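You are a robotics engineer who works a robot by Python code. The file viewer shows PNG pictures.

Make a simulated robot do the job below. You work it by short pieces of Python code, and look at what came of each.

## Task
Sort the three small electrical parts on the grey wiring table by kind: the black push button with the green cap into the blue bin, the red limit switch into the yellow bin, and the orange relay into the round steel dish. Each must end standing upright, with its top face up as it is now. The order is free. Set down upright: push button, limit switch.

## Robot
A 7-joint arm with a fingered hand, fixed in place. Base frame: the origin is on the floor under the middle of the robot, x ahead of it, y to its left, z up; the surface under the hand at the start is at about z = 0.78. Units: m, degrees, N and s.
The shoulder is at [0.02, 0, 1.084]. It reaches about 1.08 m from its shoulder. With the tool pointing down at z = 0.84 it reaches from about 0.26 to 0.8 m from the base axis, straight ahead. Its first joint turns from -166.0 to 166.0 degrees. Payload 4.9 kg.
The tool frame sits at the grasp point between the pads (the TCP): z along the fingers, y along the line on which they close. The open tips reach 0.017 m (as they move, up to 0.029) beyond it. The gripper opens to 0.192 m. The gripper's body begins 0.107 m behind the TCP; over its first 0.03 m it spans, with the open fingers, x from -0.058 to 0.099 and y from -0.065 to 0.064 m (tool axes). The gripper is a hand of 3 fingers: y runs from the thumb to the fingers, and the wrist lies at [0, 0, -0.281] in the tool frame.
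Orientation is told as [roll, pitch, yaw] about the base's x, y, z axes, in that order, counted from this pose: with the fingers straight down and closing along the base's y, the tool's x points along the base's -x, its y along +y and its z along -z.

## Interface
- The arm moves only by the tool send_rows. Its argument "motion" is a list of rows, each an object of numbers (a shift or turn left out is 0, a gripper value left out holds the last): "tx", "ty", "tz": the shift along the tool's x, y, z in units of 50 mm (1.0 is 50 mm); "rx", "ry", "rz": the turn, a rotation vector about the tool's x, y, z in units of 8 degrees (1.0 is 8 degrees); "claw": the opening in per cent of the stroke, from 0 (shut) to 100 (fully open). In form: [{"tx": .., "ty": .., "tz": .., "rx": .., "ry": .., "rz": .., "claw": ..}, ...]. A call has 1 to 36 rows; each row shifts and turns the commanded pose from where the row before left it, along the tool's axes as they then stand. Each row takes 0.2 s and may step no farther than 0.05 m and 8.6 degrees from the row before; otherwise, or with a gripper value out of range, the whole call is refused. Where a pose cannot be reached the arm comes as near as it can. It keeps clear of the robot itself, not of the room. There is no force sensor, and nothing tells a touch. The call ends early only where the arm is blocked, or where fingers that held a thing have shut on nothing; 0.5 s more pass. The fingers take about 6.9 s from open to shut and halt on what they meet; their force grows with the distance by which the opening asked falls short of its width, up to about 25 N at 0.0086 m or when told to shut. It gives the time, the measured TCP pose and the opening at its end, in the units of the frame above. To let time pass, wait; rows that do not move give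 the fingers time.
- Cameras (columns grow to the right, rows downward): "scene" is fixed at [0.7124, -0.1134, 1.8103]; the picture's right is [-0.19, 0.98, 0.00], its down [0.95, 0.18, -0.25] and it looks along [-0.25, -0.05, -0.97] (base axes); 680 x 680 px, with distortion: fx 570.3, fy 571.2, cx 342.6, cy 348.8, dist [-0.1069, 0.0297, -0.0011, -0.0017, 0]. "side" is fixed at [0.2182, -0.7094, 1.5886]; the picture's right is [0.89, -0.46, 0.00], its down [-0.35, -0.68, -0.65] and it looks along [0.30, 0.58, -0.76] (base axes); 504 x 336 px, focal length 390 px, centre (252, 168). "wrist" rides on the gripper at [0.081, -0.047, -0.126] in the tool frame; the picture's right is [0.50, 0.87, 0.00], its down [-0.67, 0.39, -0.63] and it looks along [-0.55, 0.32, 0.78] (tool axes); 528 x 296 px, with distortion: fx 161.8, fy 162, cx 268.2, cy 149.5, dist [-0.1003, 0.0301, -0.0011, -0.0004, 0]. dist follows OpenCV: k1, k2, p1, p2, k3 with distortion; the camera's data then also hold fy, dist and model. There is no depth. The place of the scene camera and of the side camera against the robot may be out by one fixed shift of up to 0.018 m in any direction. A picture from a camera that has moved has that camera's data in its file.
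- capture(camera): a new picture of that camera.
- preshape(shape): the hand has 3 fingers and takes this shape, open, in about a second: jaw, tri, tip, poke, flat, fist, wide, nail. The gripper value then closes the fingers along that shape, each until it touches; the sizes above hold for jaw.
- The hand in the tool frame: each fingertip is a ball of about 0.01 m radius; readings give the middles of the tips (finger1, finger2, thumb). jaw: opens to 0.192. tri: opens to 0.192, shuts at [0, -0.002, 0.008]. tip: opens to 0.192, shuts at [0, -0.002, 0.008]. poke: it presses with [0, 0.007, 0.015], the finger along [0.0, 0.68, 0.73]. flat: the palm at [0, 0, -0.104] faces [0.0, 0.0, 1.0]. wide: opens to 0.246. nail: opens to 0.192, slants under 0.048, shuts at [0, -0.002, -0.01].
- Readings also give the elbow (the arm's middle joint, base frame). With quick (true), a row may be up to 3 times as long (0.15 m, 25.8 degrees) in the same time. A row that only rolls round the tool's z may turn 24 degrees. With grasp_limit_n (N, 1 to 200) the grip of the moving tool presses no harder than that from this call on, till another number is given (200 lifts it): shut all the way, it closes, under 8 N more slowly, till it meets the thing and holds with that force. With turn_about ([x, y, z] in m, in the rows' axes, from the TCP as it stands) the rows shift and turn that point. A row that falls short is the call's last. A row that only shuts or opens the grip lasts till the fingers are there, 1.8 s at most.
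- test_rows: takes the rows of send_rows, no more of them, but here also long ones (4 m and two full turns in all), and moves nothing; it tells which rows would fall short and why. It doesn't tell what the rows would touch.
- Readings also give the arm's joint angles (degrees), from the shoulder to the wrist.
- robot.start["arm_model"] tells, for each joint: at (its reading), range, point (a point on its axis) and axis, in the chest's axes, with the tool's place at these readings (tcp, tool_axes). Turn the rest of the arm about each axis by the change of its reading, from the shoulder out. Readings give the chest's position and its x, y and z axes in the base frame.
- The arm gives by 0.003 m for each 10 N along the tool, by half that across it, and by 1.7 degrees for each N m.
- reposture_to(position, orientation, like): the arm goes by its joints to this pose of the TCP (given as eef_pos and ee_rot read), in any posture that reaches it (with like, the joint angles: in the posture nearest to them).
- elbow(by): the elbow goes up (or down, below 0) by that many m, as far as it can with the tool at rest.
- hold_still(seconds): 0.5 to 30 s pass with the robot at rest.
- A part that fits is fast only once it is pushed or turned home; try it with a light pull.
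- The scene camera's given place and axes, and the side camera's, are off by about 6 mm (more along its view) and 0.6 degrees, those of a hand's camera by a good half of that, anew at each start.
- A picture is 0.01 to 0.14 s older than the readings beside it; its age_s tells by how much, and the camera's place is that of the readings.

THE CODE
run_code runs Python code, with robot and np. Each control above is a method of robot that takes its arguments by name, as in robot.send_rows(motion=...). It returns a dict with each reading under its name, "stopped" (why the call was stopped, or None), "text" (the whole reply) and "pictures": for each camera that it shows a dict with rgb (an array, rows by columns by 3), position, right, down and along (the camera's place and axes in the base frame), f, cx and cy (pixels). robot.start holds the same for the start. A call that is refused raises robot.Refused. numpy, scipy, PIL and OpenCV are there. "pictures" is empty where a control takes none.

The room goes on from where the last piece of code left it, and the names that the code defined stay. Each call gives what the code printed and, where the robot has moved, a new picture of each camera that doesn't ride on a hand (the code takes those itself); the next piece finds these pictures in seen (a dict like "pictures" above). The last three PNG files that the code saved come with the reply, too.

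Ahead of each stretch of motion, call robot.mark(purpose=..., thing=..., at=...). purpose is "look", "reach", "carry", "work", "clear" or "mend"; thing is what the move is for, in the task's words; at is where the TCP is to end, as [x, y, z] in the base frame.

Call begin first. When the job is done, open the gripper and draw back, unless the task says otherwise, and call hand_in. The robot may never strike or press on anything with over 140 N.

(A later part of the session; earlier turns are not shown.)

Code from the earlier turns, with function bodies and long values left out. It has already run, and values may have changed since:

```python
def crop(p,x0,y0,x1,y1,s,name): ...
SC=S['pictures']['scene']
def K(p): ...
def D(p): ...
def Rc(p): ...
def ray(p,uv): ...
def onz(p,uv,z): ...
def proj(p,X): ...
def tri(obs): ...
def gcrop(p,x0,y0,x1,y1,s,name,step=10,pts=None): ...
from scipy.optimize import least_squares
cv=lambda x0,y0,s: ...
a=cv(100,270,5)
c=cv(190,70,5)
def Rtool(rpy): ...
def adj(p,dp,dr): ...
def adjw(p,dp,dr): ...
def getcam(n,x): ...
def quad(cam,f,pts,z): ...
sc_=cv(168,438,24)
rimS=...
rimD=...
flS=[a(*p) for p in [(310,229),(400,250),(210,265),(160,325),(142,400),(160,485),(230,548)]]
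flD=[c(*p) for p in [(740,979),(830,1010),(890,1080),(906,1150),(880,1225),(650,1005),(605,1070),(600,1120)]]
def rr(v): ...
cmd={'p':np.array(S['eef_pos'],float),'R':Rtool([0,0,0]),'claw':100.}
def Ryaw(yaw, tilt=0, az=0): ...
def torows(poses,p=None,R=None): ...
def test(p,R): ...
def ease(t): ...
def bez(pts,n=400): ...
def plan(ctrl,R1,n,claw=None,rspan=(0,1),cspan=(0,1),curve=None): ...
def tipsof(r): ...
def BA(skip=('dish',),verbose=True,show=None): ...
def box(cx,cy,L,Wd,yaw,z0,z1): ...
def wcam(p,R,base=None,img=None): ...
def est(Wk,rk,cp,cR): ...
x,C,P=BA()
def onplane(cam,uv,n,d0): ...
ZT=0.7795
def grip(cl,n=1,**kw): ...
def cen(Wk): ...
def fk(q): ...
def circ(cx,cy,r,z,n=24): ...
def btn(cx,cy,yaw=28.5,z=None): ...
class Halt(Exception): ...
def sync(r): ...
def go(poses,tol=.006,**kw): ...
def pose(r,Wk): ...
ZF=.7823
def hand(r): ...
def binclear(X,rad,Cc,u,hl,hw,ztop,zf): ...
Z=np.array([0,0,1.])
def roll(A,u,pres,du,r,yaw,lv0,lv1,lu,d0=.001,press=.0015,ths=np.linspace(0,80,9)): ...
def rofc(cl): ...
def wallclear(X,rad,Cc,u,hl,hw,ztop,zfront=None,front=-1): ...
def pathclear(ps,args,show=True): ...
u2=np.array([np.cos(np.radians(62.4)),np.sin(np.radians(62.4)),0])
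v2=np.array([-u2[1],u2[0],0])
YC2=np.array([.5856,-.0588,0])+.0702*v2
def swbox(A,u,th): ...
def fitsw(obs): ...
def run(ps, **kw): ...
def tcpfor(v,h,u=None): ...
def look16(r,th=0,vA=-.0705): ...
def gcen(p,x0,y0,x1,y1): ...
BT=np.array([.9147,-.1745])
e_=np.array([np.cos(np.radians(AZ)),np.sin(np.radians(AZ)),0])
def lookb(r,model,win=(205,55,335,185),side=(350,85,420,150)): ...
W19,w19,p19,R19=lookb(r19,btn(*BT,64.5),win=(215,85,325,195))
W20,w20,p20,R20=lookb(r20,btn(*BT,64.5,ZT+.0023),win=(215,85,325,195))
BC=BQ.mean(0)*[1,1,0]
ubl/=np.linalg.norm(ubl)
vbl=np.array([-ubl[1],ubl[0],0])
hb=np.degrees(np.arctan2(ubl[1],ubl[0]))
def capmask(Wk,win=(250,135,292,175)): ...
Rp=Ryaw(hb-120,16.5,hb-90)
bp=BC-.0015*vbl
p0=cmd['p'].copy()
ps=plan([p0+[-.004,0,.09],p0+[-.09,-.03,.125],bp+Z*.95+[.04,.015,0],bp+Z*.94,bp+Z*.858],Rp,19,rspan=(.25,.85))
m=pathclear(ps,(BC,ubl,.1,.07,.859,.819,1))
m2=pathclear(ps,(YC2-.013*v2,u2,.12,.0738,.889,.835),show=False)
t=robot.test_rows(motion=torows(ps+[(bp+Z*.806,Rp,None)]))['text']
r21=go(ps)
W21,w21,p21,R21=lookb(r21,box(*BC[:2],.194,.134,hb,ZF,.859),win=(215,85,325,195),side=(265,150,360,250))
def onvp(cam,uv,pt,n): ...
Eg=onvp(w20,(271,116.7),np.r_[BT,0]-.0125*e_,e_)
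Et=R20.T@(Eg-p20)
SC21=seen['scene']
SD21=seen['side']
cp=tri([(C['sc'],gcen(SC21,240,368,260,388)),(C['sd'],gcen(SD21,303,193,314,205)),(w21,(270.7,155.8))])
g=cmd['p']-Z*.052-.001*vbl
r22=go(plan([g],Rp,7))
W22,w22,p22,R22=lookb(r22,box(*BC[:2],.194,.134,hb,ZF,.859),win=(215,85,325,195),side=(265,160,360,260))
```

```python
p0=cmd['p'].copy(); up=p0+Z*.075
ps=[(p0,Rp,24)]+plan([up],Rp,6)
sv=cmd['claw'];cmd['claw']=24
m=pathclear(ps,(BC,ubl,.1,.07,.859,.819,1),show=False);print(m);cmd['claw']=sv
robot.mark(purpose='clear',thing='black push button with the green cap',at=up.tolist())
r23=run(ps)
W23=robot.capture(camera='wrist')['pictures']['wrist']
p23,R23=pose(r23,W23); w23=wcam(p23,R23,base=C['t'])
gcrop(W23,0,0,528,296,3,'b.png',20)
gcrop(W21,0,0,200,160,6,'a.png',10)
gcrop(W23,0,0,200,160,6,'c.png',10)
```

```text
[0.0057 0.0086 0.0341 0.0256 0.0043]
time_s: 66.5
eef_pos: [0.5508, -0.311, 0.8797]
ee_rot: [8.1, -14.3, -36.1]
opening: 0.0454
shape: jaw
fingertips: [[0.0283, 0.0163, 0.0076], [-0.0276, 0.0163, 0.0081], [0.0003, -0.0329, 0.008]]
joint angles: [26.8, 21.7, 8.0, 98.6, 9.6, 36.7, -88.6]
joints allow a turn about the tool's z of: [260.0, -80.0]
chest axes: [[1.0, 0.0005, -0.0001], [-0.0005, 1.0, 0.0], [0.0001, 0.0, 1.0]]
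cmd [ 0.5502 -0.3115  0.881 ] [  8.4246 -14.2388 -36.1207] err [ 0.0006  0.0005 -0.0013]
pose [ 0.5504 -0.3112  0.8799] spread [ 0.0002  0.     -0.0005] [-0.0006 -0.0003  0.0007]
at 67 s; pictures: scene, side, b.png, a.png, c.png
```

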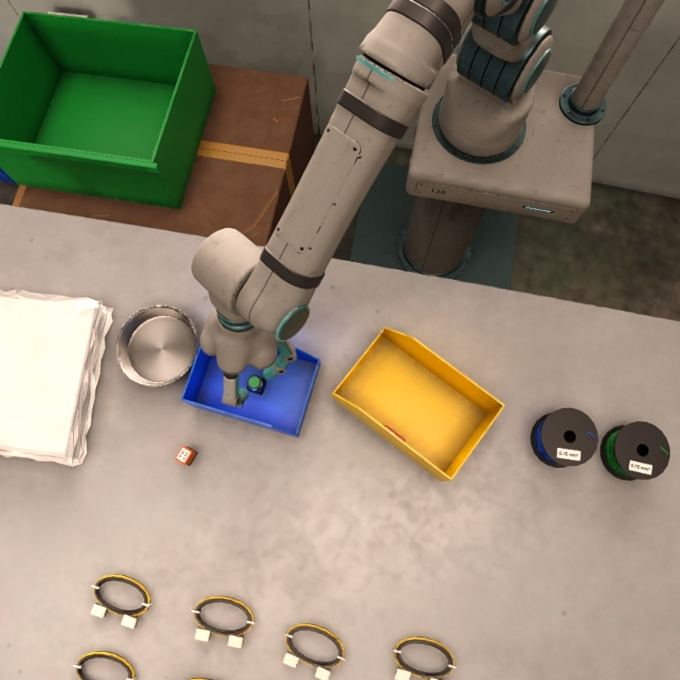

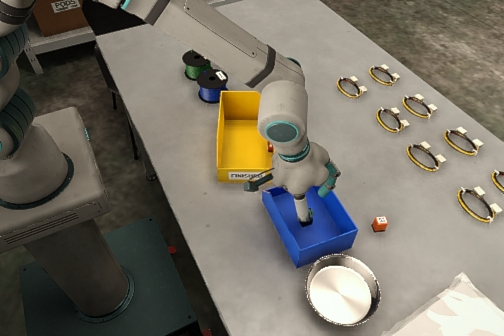

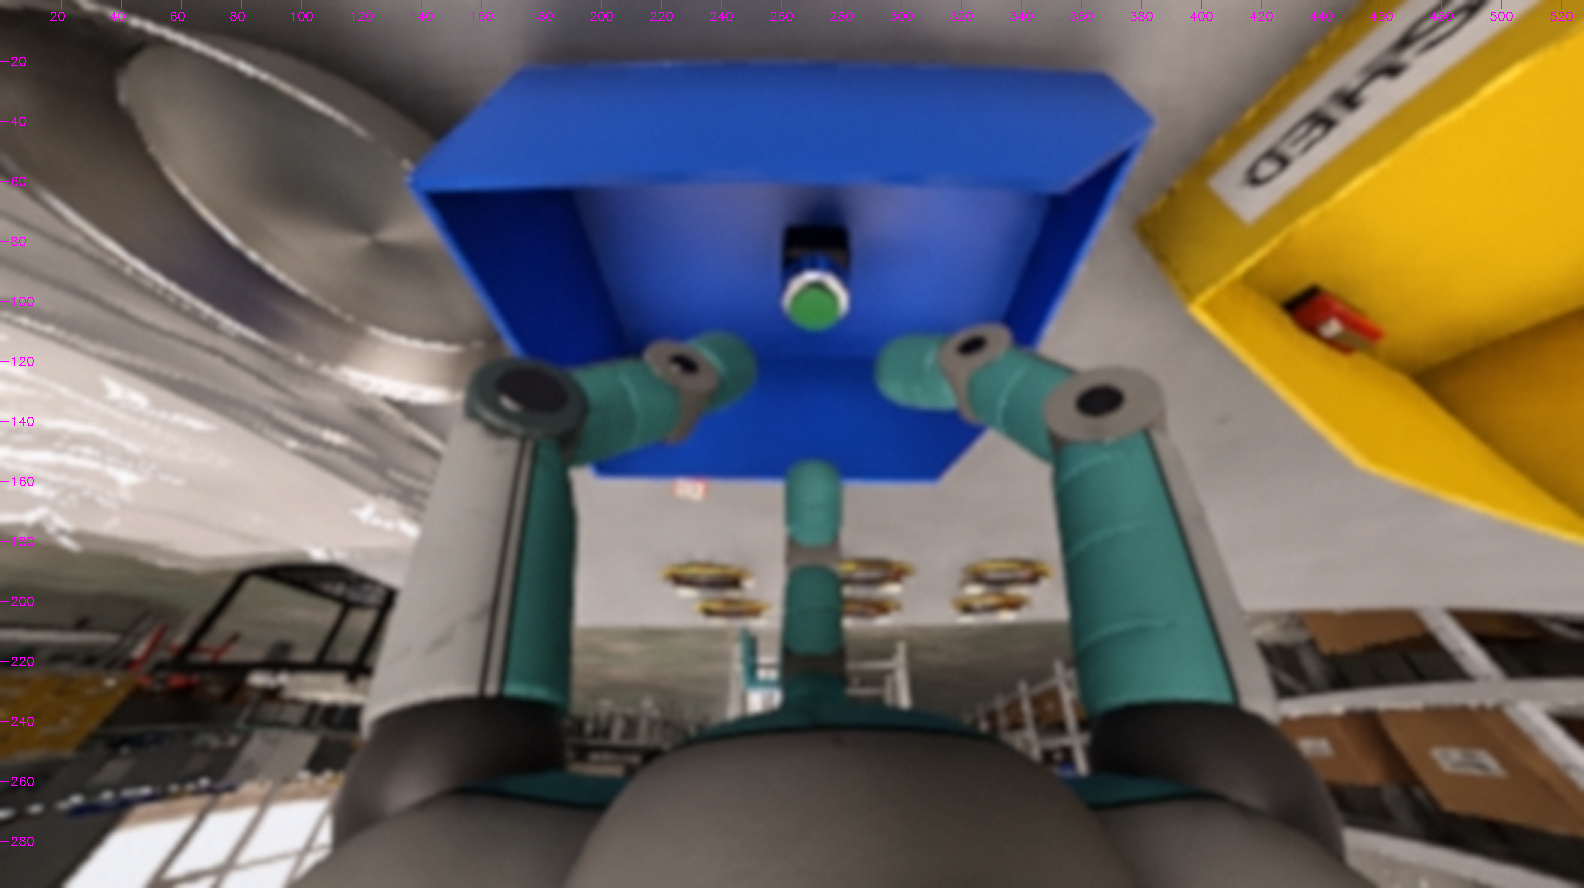

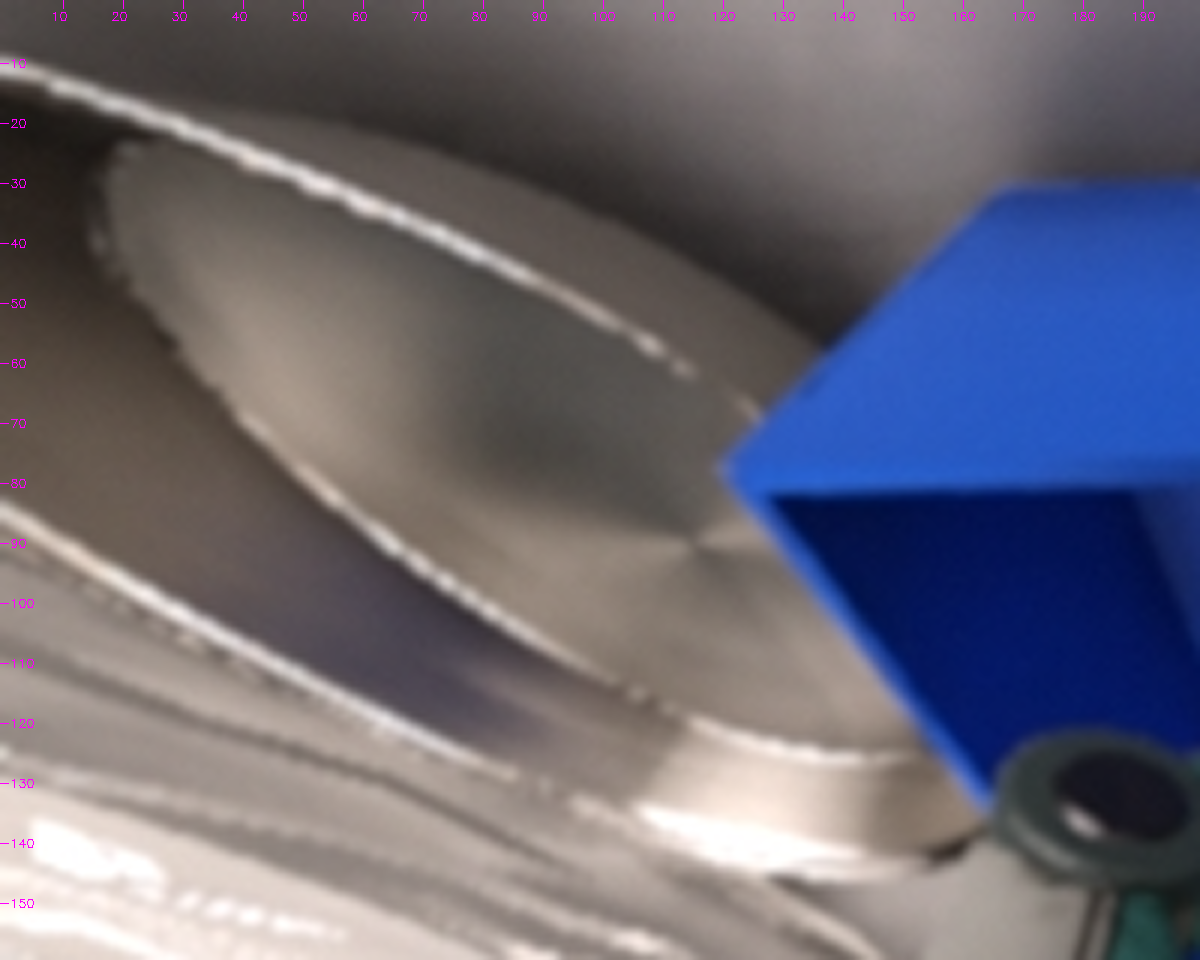

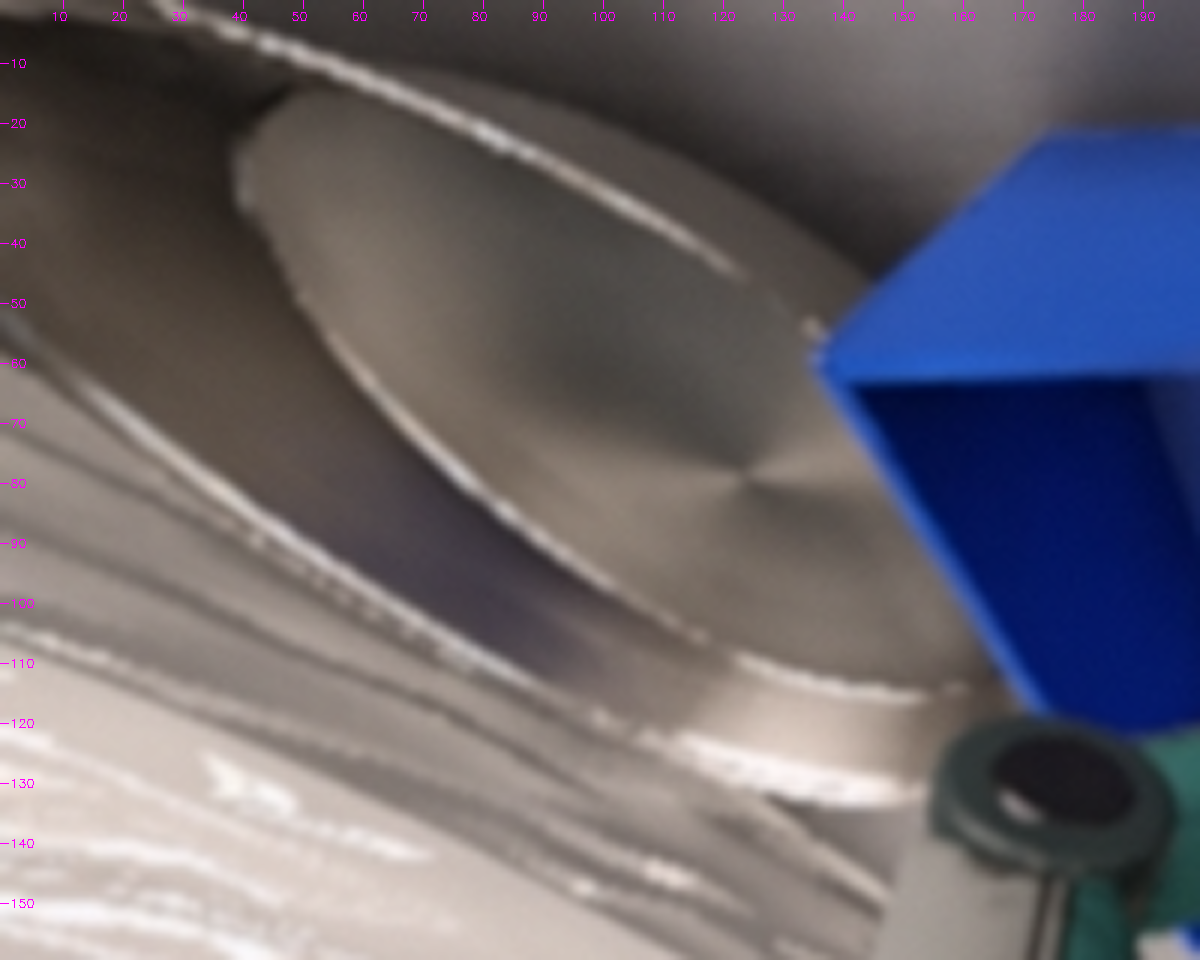

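```python
SC23=seen['scene'];SD23=seen['side']
print('dish centre',tri([(C['sc'],a(308,398)),(C['sd'],c(749,1120)),(w21,(115.3,90)),(w23,(124,79.3))]))
flW=[(39,28),(49,49),(62,65),(80,82),(100,96),(123,109),(150,115.5)];rimW=[(45,7),(82,22),(120,44),(15,65),(50,90),(85,112),(120,126),(145,133)]
for nm_,obs in(('floor',[(C['sc'],flS),(C['sd'],flD),(w23,flW)]),('rim',[(C['sc'],rimS),(C['sd'],rimD),(w23,rimW)])):
    s=least_squares(lambda v:[np.linalg.norm(onz(cm,u_,v[2])[:2]-v[:2])-v[3] for cm,us in obs for u_ in us],[.51,-.49,.79,.07]);print(nm_,s.x,np.abs(s.fun).max())
print('relay moved?',np.abs(SC23['rgb'][440:472,170:202].astype(float)-SC['rgb'][440:472,170:202]).mean())
Q=quad(C['sc'],sc_,[(352,160),(155,495),(420,655),(615,320)],.8163)
RL=np.array([.6955,-.4035]); Rr=Ryaw(-17.8)
gr=np.r_[RL+.004*Rr[:2,1],ZT+.022+.008]; ar=gr+Z*.036; p0=cmd['p'].copy()
ps=plan([p0+[.01,-.005,.05],np.r_[ar[:2]-[.02,-.012],.945],np.r_[ar[:2],.91],ar],Rr,13,claw=25.6,cspan=(0,.1),rspan=(0,.85))
m=pathclear(ps,(BC,ubl,.1,.07,.859,.819,1));print(m)
t=robot.test_rows(motion=torows(ps+[(gr,Rr,None)]))['text'];print(t)
H,rad,_=hand(.035);print('at grasp',wallclear(gr+H@Rr.T,rad,BC,ubl,.1,.07,.859,.819,1))
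```

```text
dish centre (array([ 0.5185, -0.4985,  0.7902]), [array([0.01, 0.17]), array([ 0.57, -0.55]), array([-0.44, -0.57]), array([-0.72, -0.95])])
floor [ 0.518  -0.4986  0.7902  0.0632] 0.002426460659679344
rim [ 0.5183 -0.4979  0.8174  0.0739] 0.003480141830768377
relay moved? 2.3564453125
 centre [ 0.6955 -0.4029  0.8163]
   [ 0.6789 -0.4095  0.8163] 0.0272 -17.7
   [ 0.7048 -0.4178  0.8163] 0.0227 71.5
   [ 0.712  -0.3962  0.8163] 0.027 162.4
   [ 0.6863 -0.388   0.8163] 0.0227 -108.9
[ 0.5511 -0.3119  0.8843] [29. 43. 75. 54. 80.]
[ 0.5553 -0.3143  0.8931] [30. 46. 78. 56. 85.]
[ 0.5655 -0.3203  0.904 ] [33. 56. 86. 57. 94.]
[ 0.5817 -0.33    0.9139] [ 39.  71.  98.  56. 105.]
[ 0.6024 -0.3425  0.921 ] [ 46.  90. 112.  55. 115.]
[ 0.6258 -0.3567  0.924 ] [ 44. 112. 125.  51. 122.]
[ 0.6501 -0.3714  0.9217] [ 44. 134. 136.  50. 123.]
[ 0.6721 -0.3847  0.912 ] [ 45. 154. 146.  52. 114.]
[ 0.6874 -0.3941  0.8946] [ 47. 167. 153.  59.  97.]
[ 0.6943 -0.3982  0.875 ] [ 48. 170. 153.  64.  78.]
[ 0.6963 -0.3994  0.859 ] [ 43. 168. 146.  65.  62.]
[ 0.6967 -0.3997  0.8489] [ 39. 163. 141.  64.  52.]
[ 0.6967 -0.3997  0.8455] [ 37. 160. 139.  64.  48.]
[0.0286 0.0428 0.0747 0.0496 0.0482]
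every row is in reach
fingertips at the last pose, as now bent (base frame): [[0.675, -0.376, 0.801], [0.728, -0.393, 0.801], [0.686, -0.431, 0.801]]
at grasp [0.0243 0.1378 0.1243 0.0638]
at 67 s; pictures: scene, side
```

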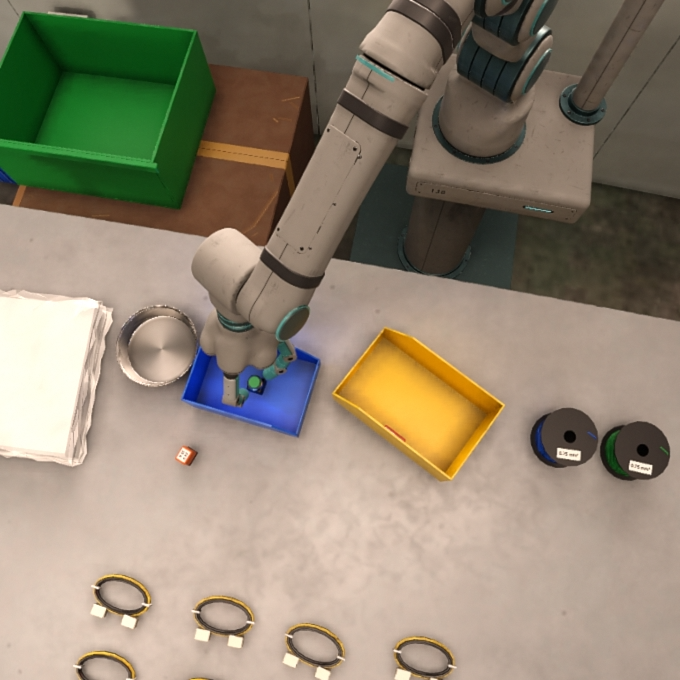

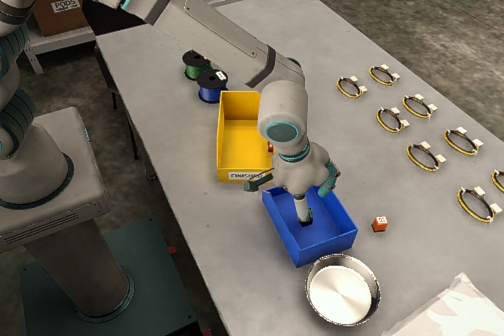

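```python
robot.mark(purpose='reach',thing='orange relay',at=gr.tolist())
r24=run(ps)
relm=lambda c_,z=ZT,yaw=-17.8: box(*c_,.026,.0217,yaw,z,z+.0368)
W24,w24,p24,R24=lookb(r24,relm(RL),win=(210,70,330,185),side=(345,180,415,250))
```

```text
time_s: 69.5
eef_pos: [0.6978, -0.4, 0.8441]
ee_rot: [0.2, 0.1, -17.9]
opening: 0.0483
shape: jaw
fingertips: [[0.0304, 0.0178, 0.0082], [-0.0288, 0.017, 0.0075], [0.0004, -0.0327, 0.0077]]
joint angles: [25.7, 78.7, -8.3, 27.1, 0.2, 82.6, -97.7]
joints allow a turn about the tool's z of: [270.0, -70.0]
chest axes: [[1.0, 0.0005, -0.0001], [-0.0005, 1.0, 0.0], [0.0001, 0.0, 1.0]]
cmd [ 0.6967 -0.3997  0.8455] [ -0.    0.  -17.8] err [ 0.0011 -0.0003 -0.0014]
pose [ 0.6971 -0.3998  0.8449] spread [-0.0004  0.0007  0.0003] [-0.0004 -0.0005  0.0005]
tips [[ 0.6737 -0.3734  0.8368]
 [ 0.7297 -0.3924  0.8374]
 [ 0.6866 -0.4307  0.8371]]
at 70 s; pictures: scene, side, a.png, b.png, c.png
```

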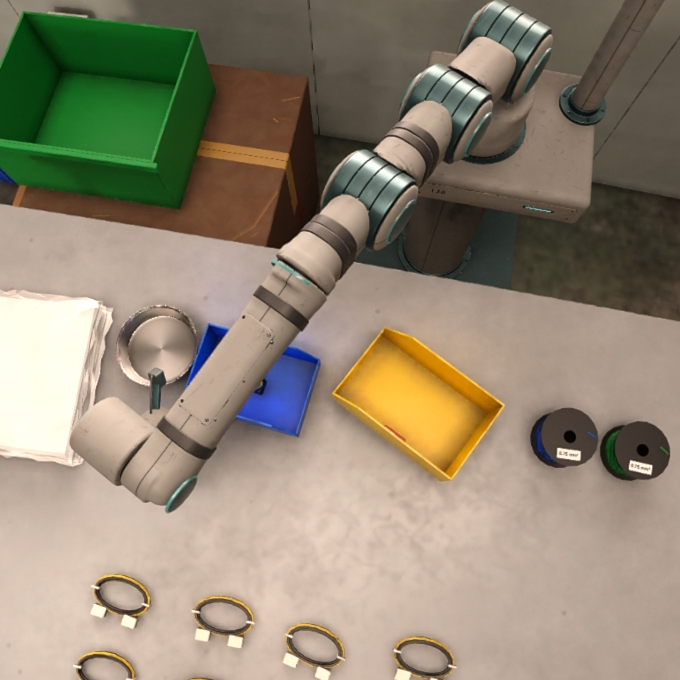

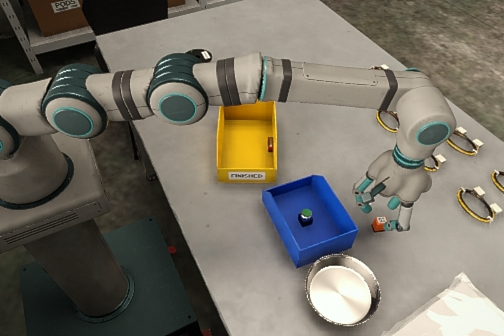

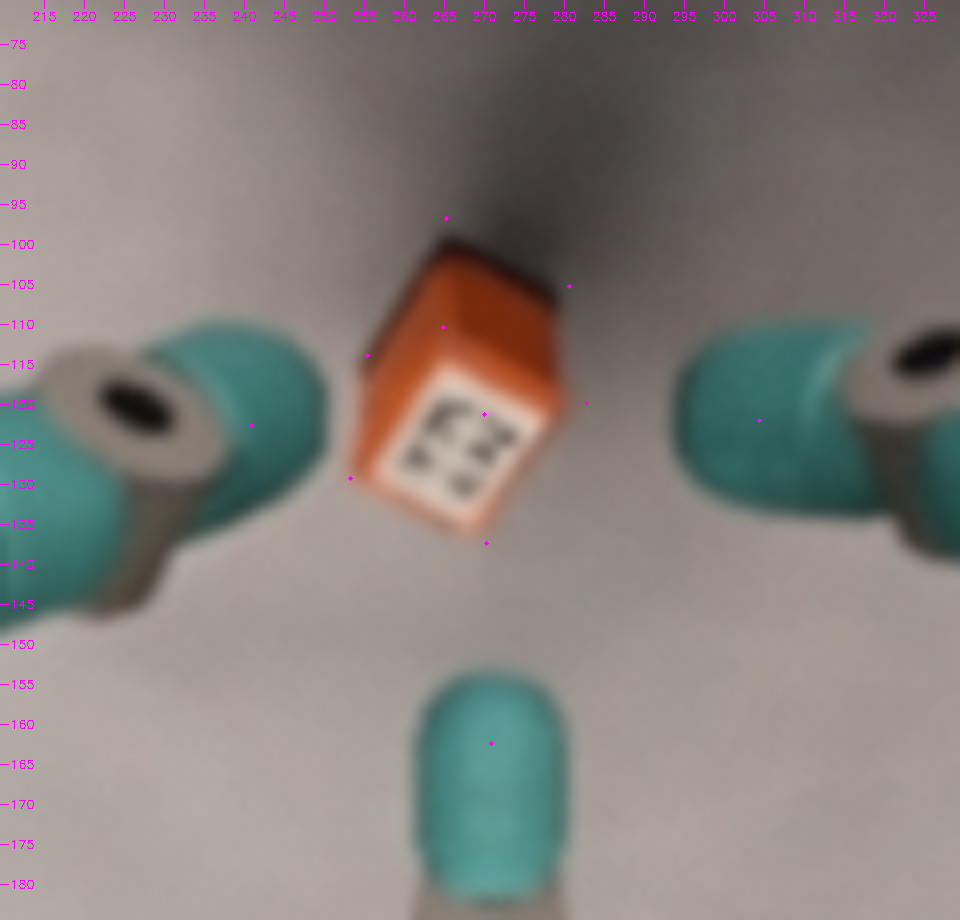

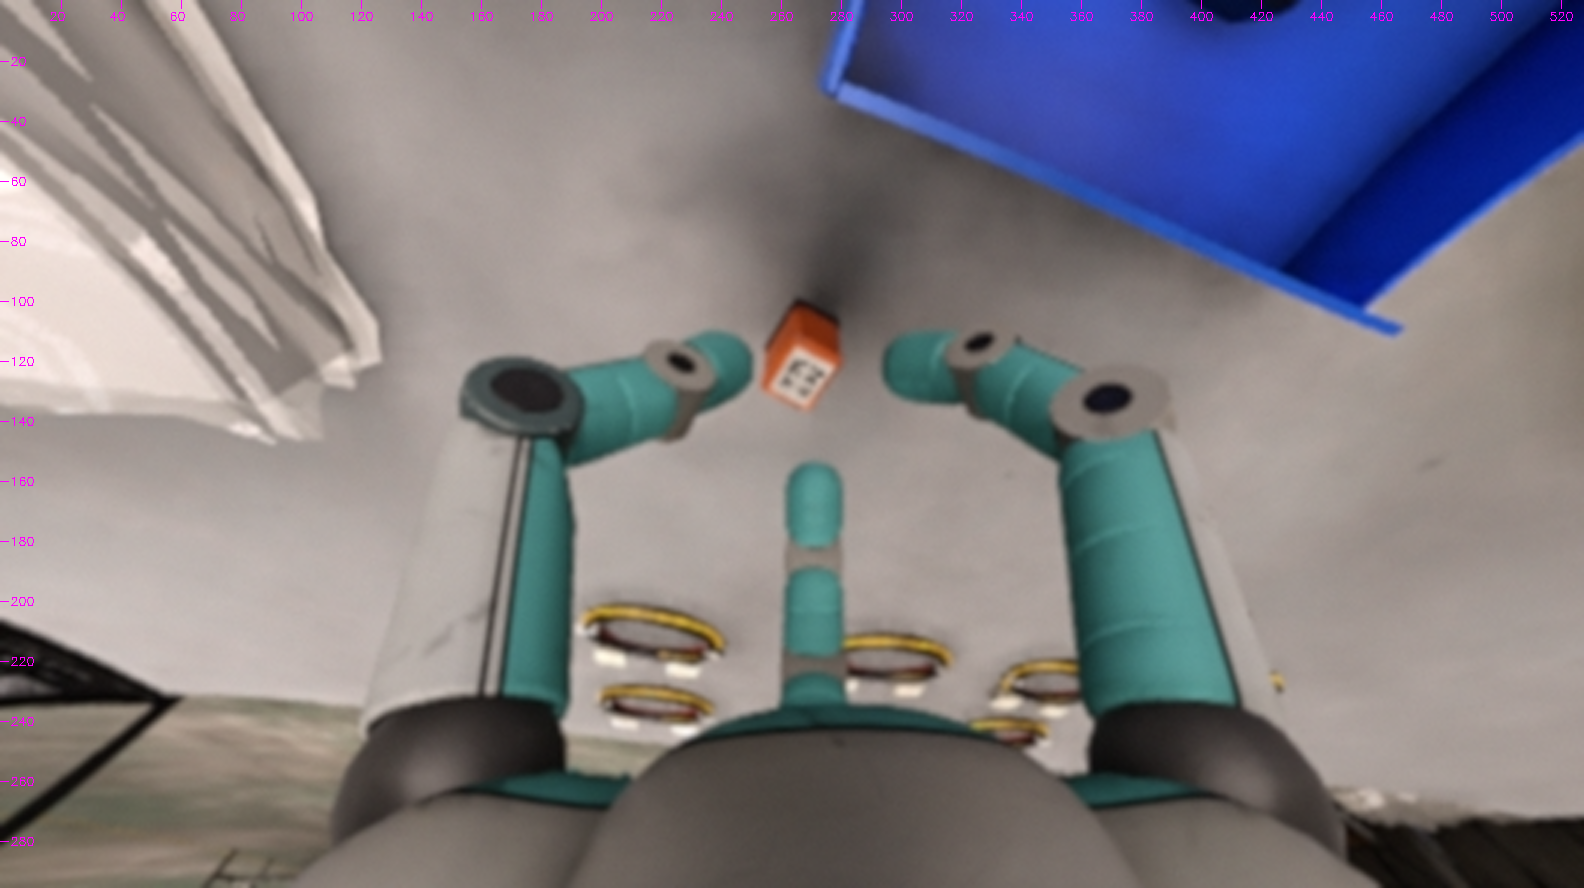

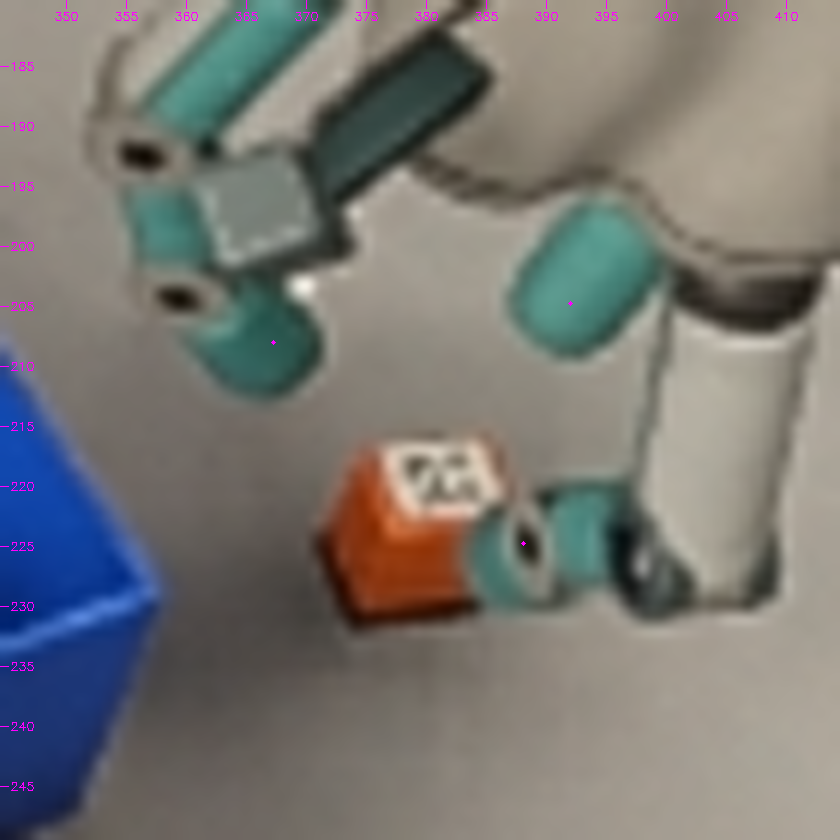

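```python
g=gr+Rr@np.array([0,-.0008,0])
robot.mark(purpose='reach',thing='orange relay',at=g.tolist())
r25=run(plan([g+Z*.015,g],Rr,5))
W25=robot.capture(camera='wrist')['pictures']['wrist']; p25,R25=pose(r25,W25); w25=wcam(p25,R25,base=C['t'])
def ocen(Wk):
    im=Wk['rgb'][90:180,225:315].astype(float);m=(im[...,0]>1.8*im[...,1])&(im[...,0]>70);yy,xx=np.mgrid[90:180,225:315];return np.array([xx[m].mean(),yy[m].mean()]),m.sum()
oc,n_o=ocen(W25);print(oc,n_o,proj(w25,relm(RL)).mean(0))
assert n_o>150 and abs(oc[0]-proj(w25,relm(RL)).mean(0)[0])<4
r26=go([(cmd['p'],cmd['R'],0)],grasp_limit_n=7)
W26,w26,p26,R26=lookb(r26,relm(RL),win=(210,80,330,195),side=(340,185,410,255))
gcrop(W25,210,80,330,195,8,'b.png',5,pts=proj(w25,relm(RL)))
```

```text
time_s: 71.0
eef_pos: [0.6953, -0.4002, 0.8087]
ee_rot: [0.2, 0.1, -17.9]
opening: 0.0483
shape: jaw
fingertips: [[0.0304, 0.0178, 0.0082], [-0.0288, 0.017, 0.0075], [0.0004, -0.0327, 0.0077]]
joint angles: [25.8, 79.6, -6.7, 28.1, 0.2, 79.2, -97.8]
joints allow a turn about the tool's z of: [270.0, -70.0]
chest axes: [[1.0, 0.0005, -0.0001], [-0.0005, 1.0, 0.0], [0.0001, 0.0, 1.0]]
cmd [ 0.6965 -0.4005  0.8095] [  0.    0.  -17.8] err [-0.0012  0.0003 -0.0008]
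pose [ 0.6955 -0.4003  0.8081] spread [ 0.0004  0.0006 -0.0013] [-0.0002 -0.0007  0.0007]
[267.7212 131.0283] 495 [268.0199 136.1236]
time_s: 72.5
eef_pos: [0.6953, -0.4002, 0.8082]
ee_rot: [0.2, 0.1, -17.9]
opening: 0.0261
shape: jaw
fingertips: [[0.02, 0.0111, 0.0065], [-0.0207, 0.0118, 0.0084], [0.0004, -0.022, 0.0086]]
joint angles: [25.7, 79.6, -6.7, 28.1, 0.2, 79.1, -97.8]
joints allow a turn about the tool's z of: [270.0, -70.0]
chest axes: [[1.0, 0.0005, -0.0001], [-0.0005, 1.0, 0.0], [0.0001, 0.0, 1.0]]
cmd [ 0.6965 -0.4005  0.8095] [  0.    0.  -17.8] err [-0.0012  0.0003 -0.0013]
pose [ 0.6959 -0.4     0.8078] spread [ 0.0001  0.0003 -0.0014] [ 0.0005 -0.0001  0.001 ]
tips [[ 0.6803 -0.3832  0.8013]
 [ 0.7192 -0.3951  0.7994]
 [ 0.6887 -0.4207  0.7991]]
at 72 s; pictures: scene, side, a.png, c.png, b.png
```

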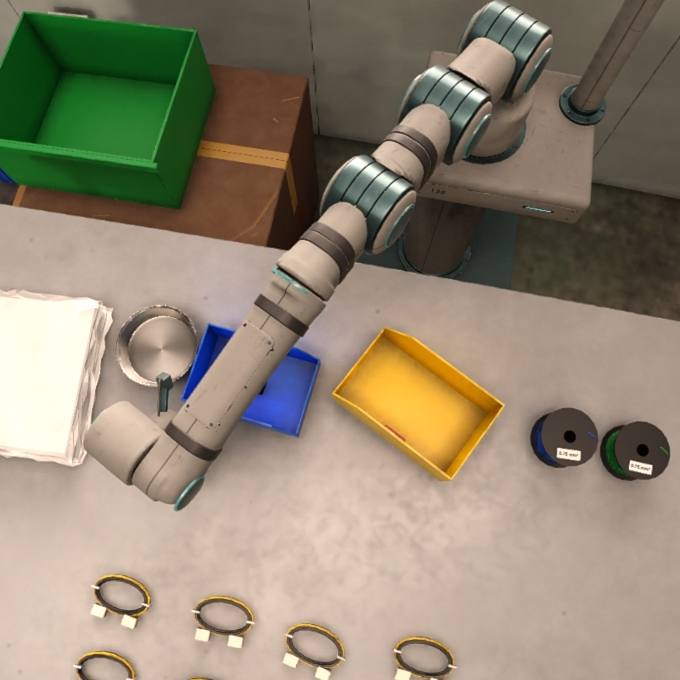

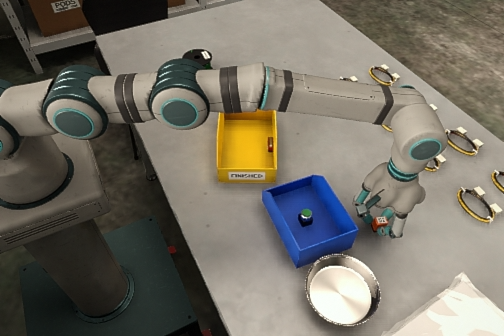

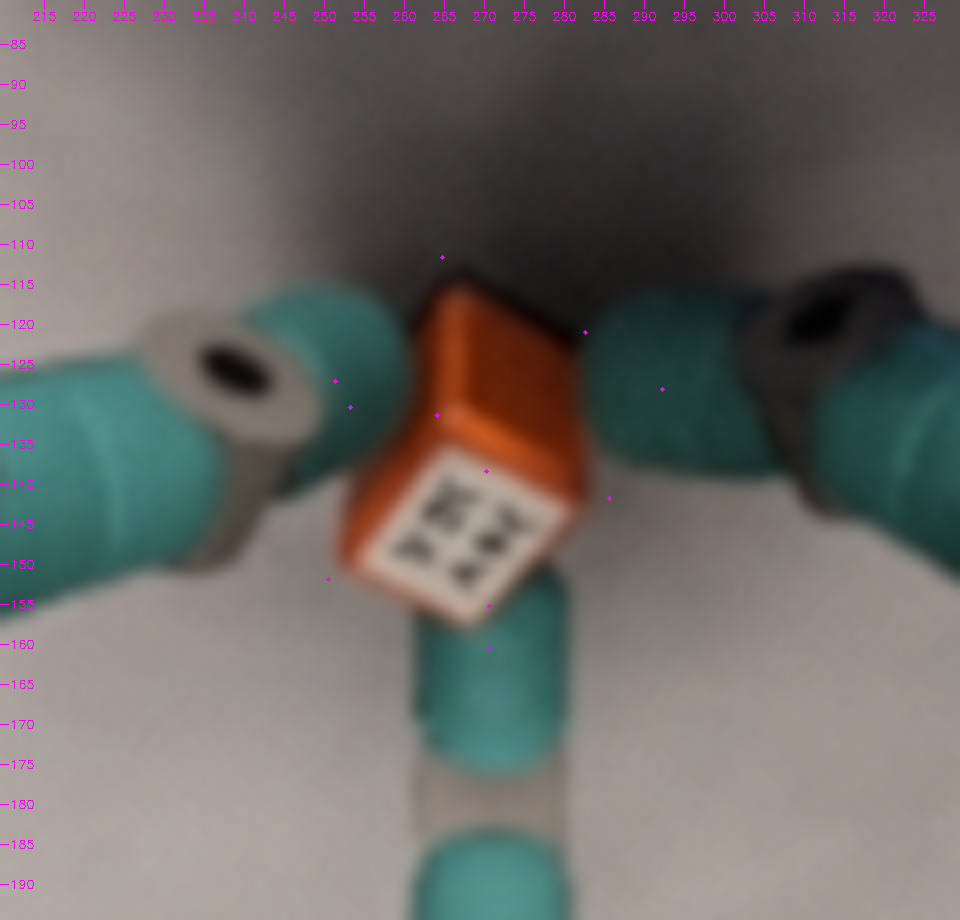

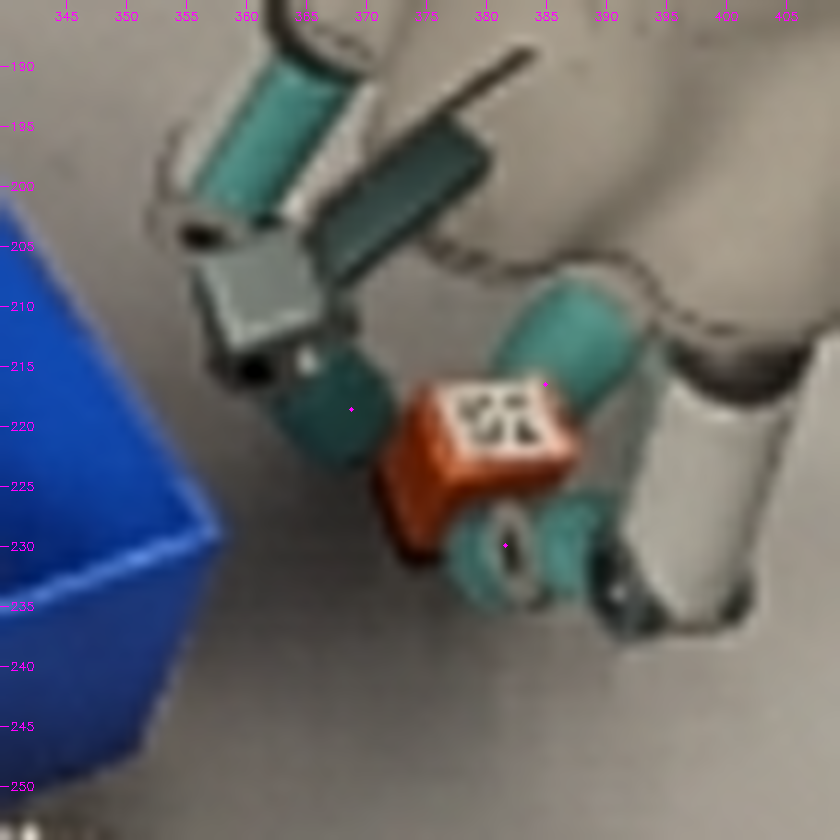

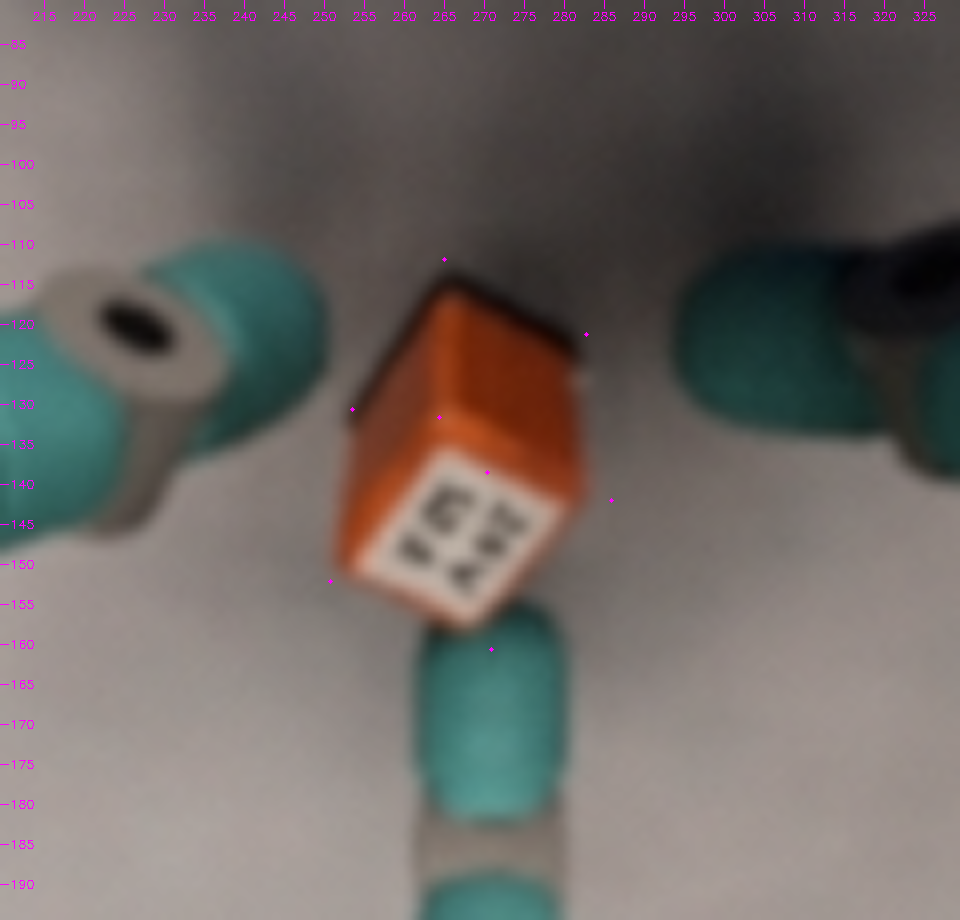

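```python
DC=np.array([.518,-.4985,0]); dp=DC+.003*Rr[:,1]; p0=cmd['p'].copy(); zg=p0[2]
ps=plan([p0+[-.002,-.002,.07],p0+[-.03,-.05,.115],dp+[.04,0,.93],dp+Z*.90,dp+Z*.846],Rr,15)
m=pathclear(ps,(BC,ubl,.1,.07,.859,.819,1));print(m)
t=robot.test_rows(motion=torows(ps+[(dp+Z*.815,Rr,None)]))['text'];print(t)
assert t.startswith('every row') and m[:4].min()>.015
robot.mark(purpose='carry',thing='orange relay',at=(dp+Z*.819).tolist())
r27=go(ps)
W27,w27,p27,R27=lookb(r27,np.r_[circ(*DC[:2],.0632,.790,36),[[*DC[:2],.79]]],win=(190,40,350,185),side=(300,235,390,330))
```

```text
[ 0.6964 -0.4006  0.8127] [ 39. 138. 142.  62.  13.]
[ 0.6957 -0.4014  0.8222] [ 39. 141. 143.  62.  18.]
[ 0.6935 -0.4043  0.8371] [ 40. 146. 148.  60.  29.]
[ 0.6879 -0.4106  0.8558] [ 44. 155. 157.  56.  44.]
[ 0.6766 -0.4212  0.8752] [ 47. 165. 171.  49.  63.]
[ 0.6588 -0.4351  0.8918] [ 41. 161. 188.  41.  82.]
[ 0.6356 -0.4502  0.9035] [ 38. 148. 207.  38.  97.]
[ 0.6092 -0.4646  0.9095] [ 40. 131. 226.  40. 108.]
[ 0.5819 -0.4772  0.9093] [ 52. 114. 242.  52. 112.]
[ 0.5564 -0.4867  0.9027] [ 66.  98. 254.  61. 105.]
[ 0.5362 -0.4926  0.8898] [ 78.  83. 260.  67.  93.]
[ 0.5243 -0.4951  0.8733] [ 84.  71. 258.  63.  76.]
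[ 0.5199 -0.4956  0.8587] [ 80.  62. 253.  57.  61.]
[ 0.519  -0.4956  0.8492] [ 77.  57. 251.  54.  52.]
[ 0.5189 -0.4956  0.846 ] [ 75.  55. 250.  52.  49.]
[0.038  0.0554 0.1419 0.038  0.013 ]
every row is in reach
fingertips at the last pose, as now bent (base frame): [[0.504, -0.479, 0.808], [0.542, -0.491, 0.807], [0.512, -0.517, 0.807]]
time_s: 75.9
eef_pos: [0.5188, -0.496, 0.8451]
ee_rot: [-0.1, 0.0, -18.0]
opening: 0.0268
shape: jaw
fingertips: [[0.02, 0.0111, 0.0065], [-0.0215, 0.0125, 0.0074], [-0.0001, -0.0212, 0.0064]]
joint angles: [39.3, 48.7, 4.8, 63.0, -0.1, 63.5, -111.2]
joints allow a turn about the tool's z of: [280.0, -60.0]
chest axes: [[1.0, 0.0005, -0.0001], [-0.0005, 1.0, 0.0], [0.0001, 0.0, 1.0]]
cmd [ 0.5189 -0.4956  0.846 ] [  0.    0.  -17.8] err [-0.0001 -0.0004 -0.0009]
pose [ 0.5185 -0.4959  0.8452] spread [ 0.0003  0.0004 -0.    ] [-0.0006 -0.0003  0.0001]
tips [[ 0.503  -0.4792  0.8386]
 [ 0.5428 -0.4907  0.8378]
 [ 0.5121 -0.5161  0.8388]]
at 76 s; pictures: scene, side, a.png, b.png, c.png
```

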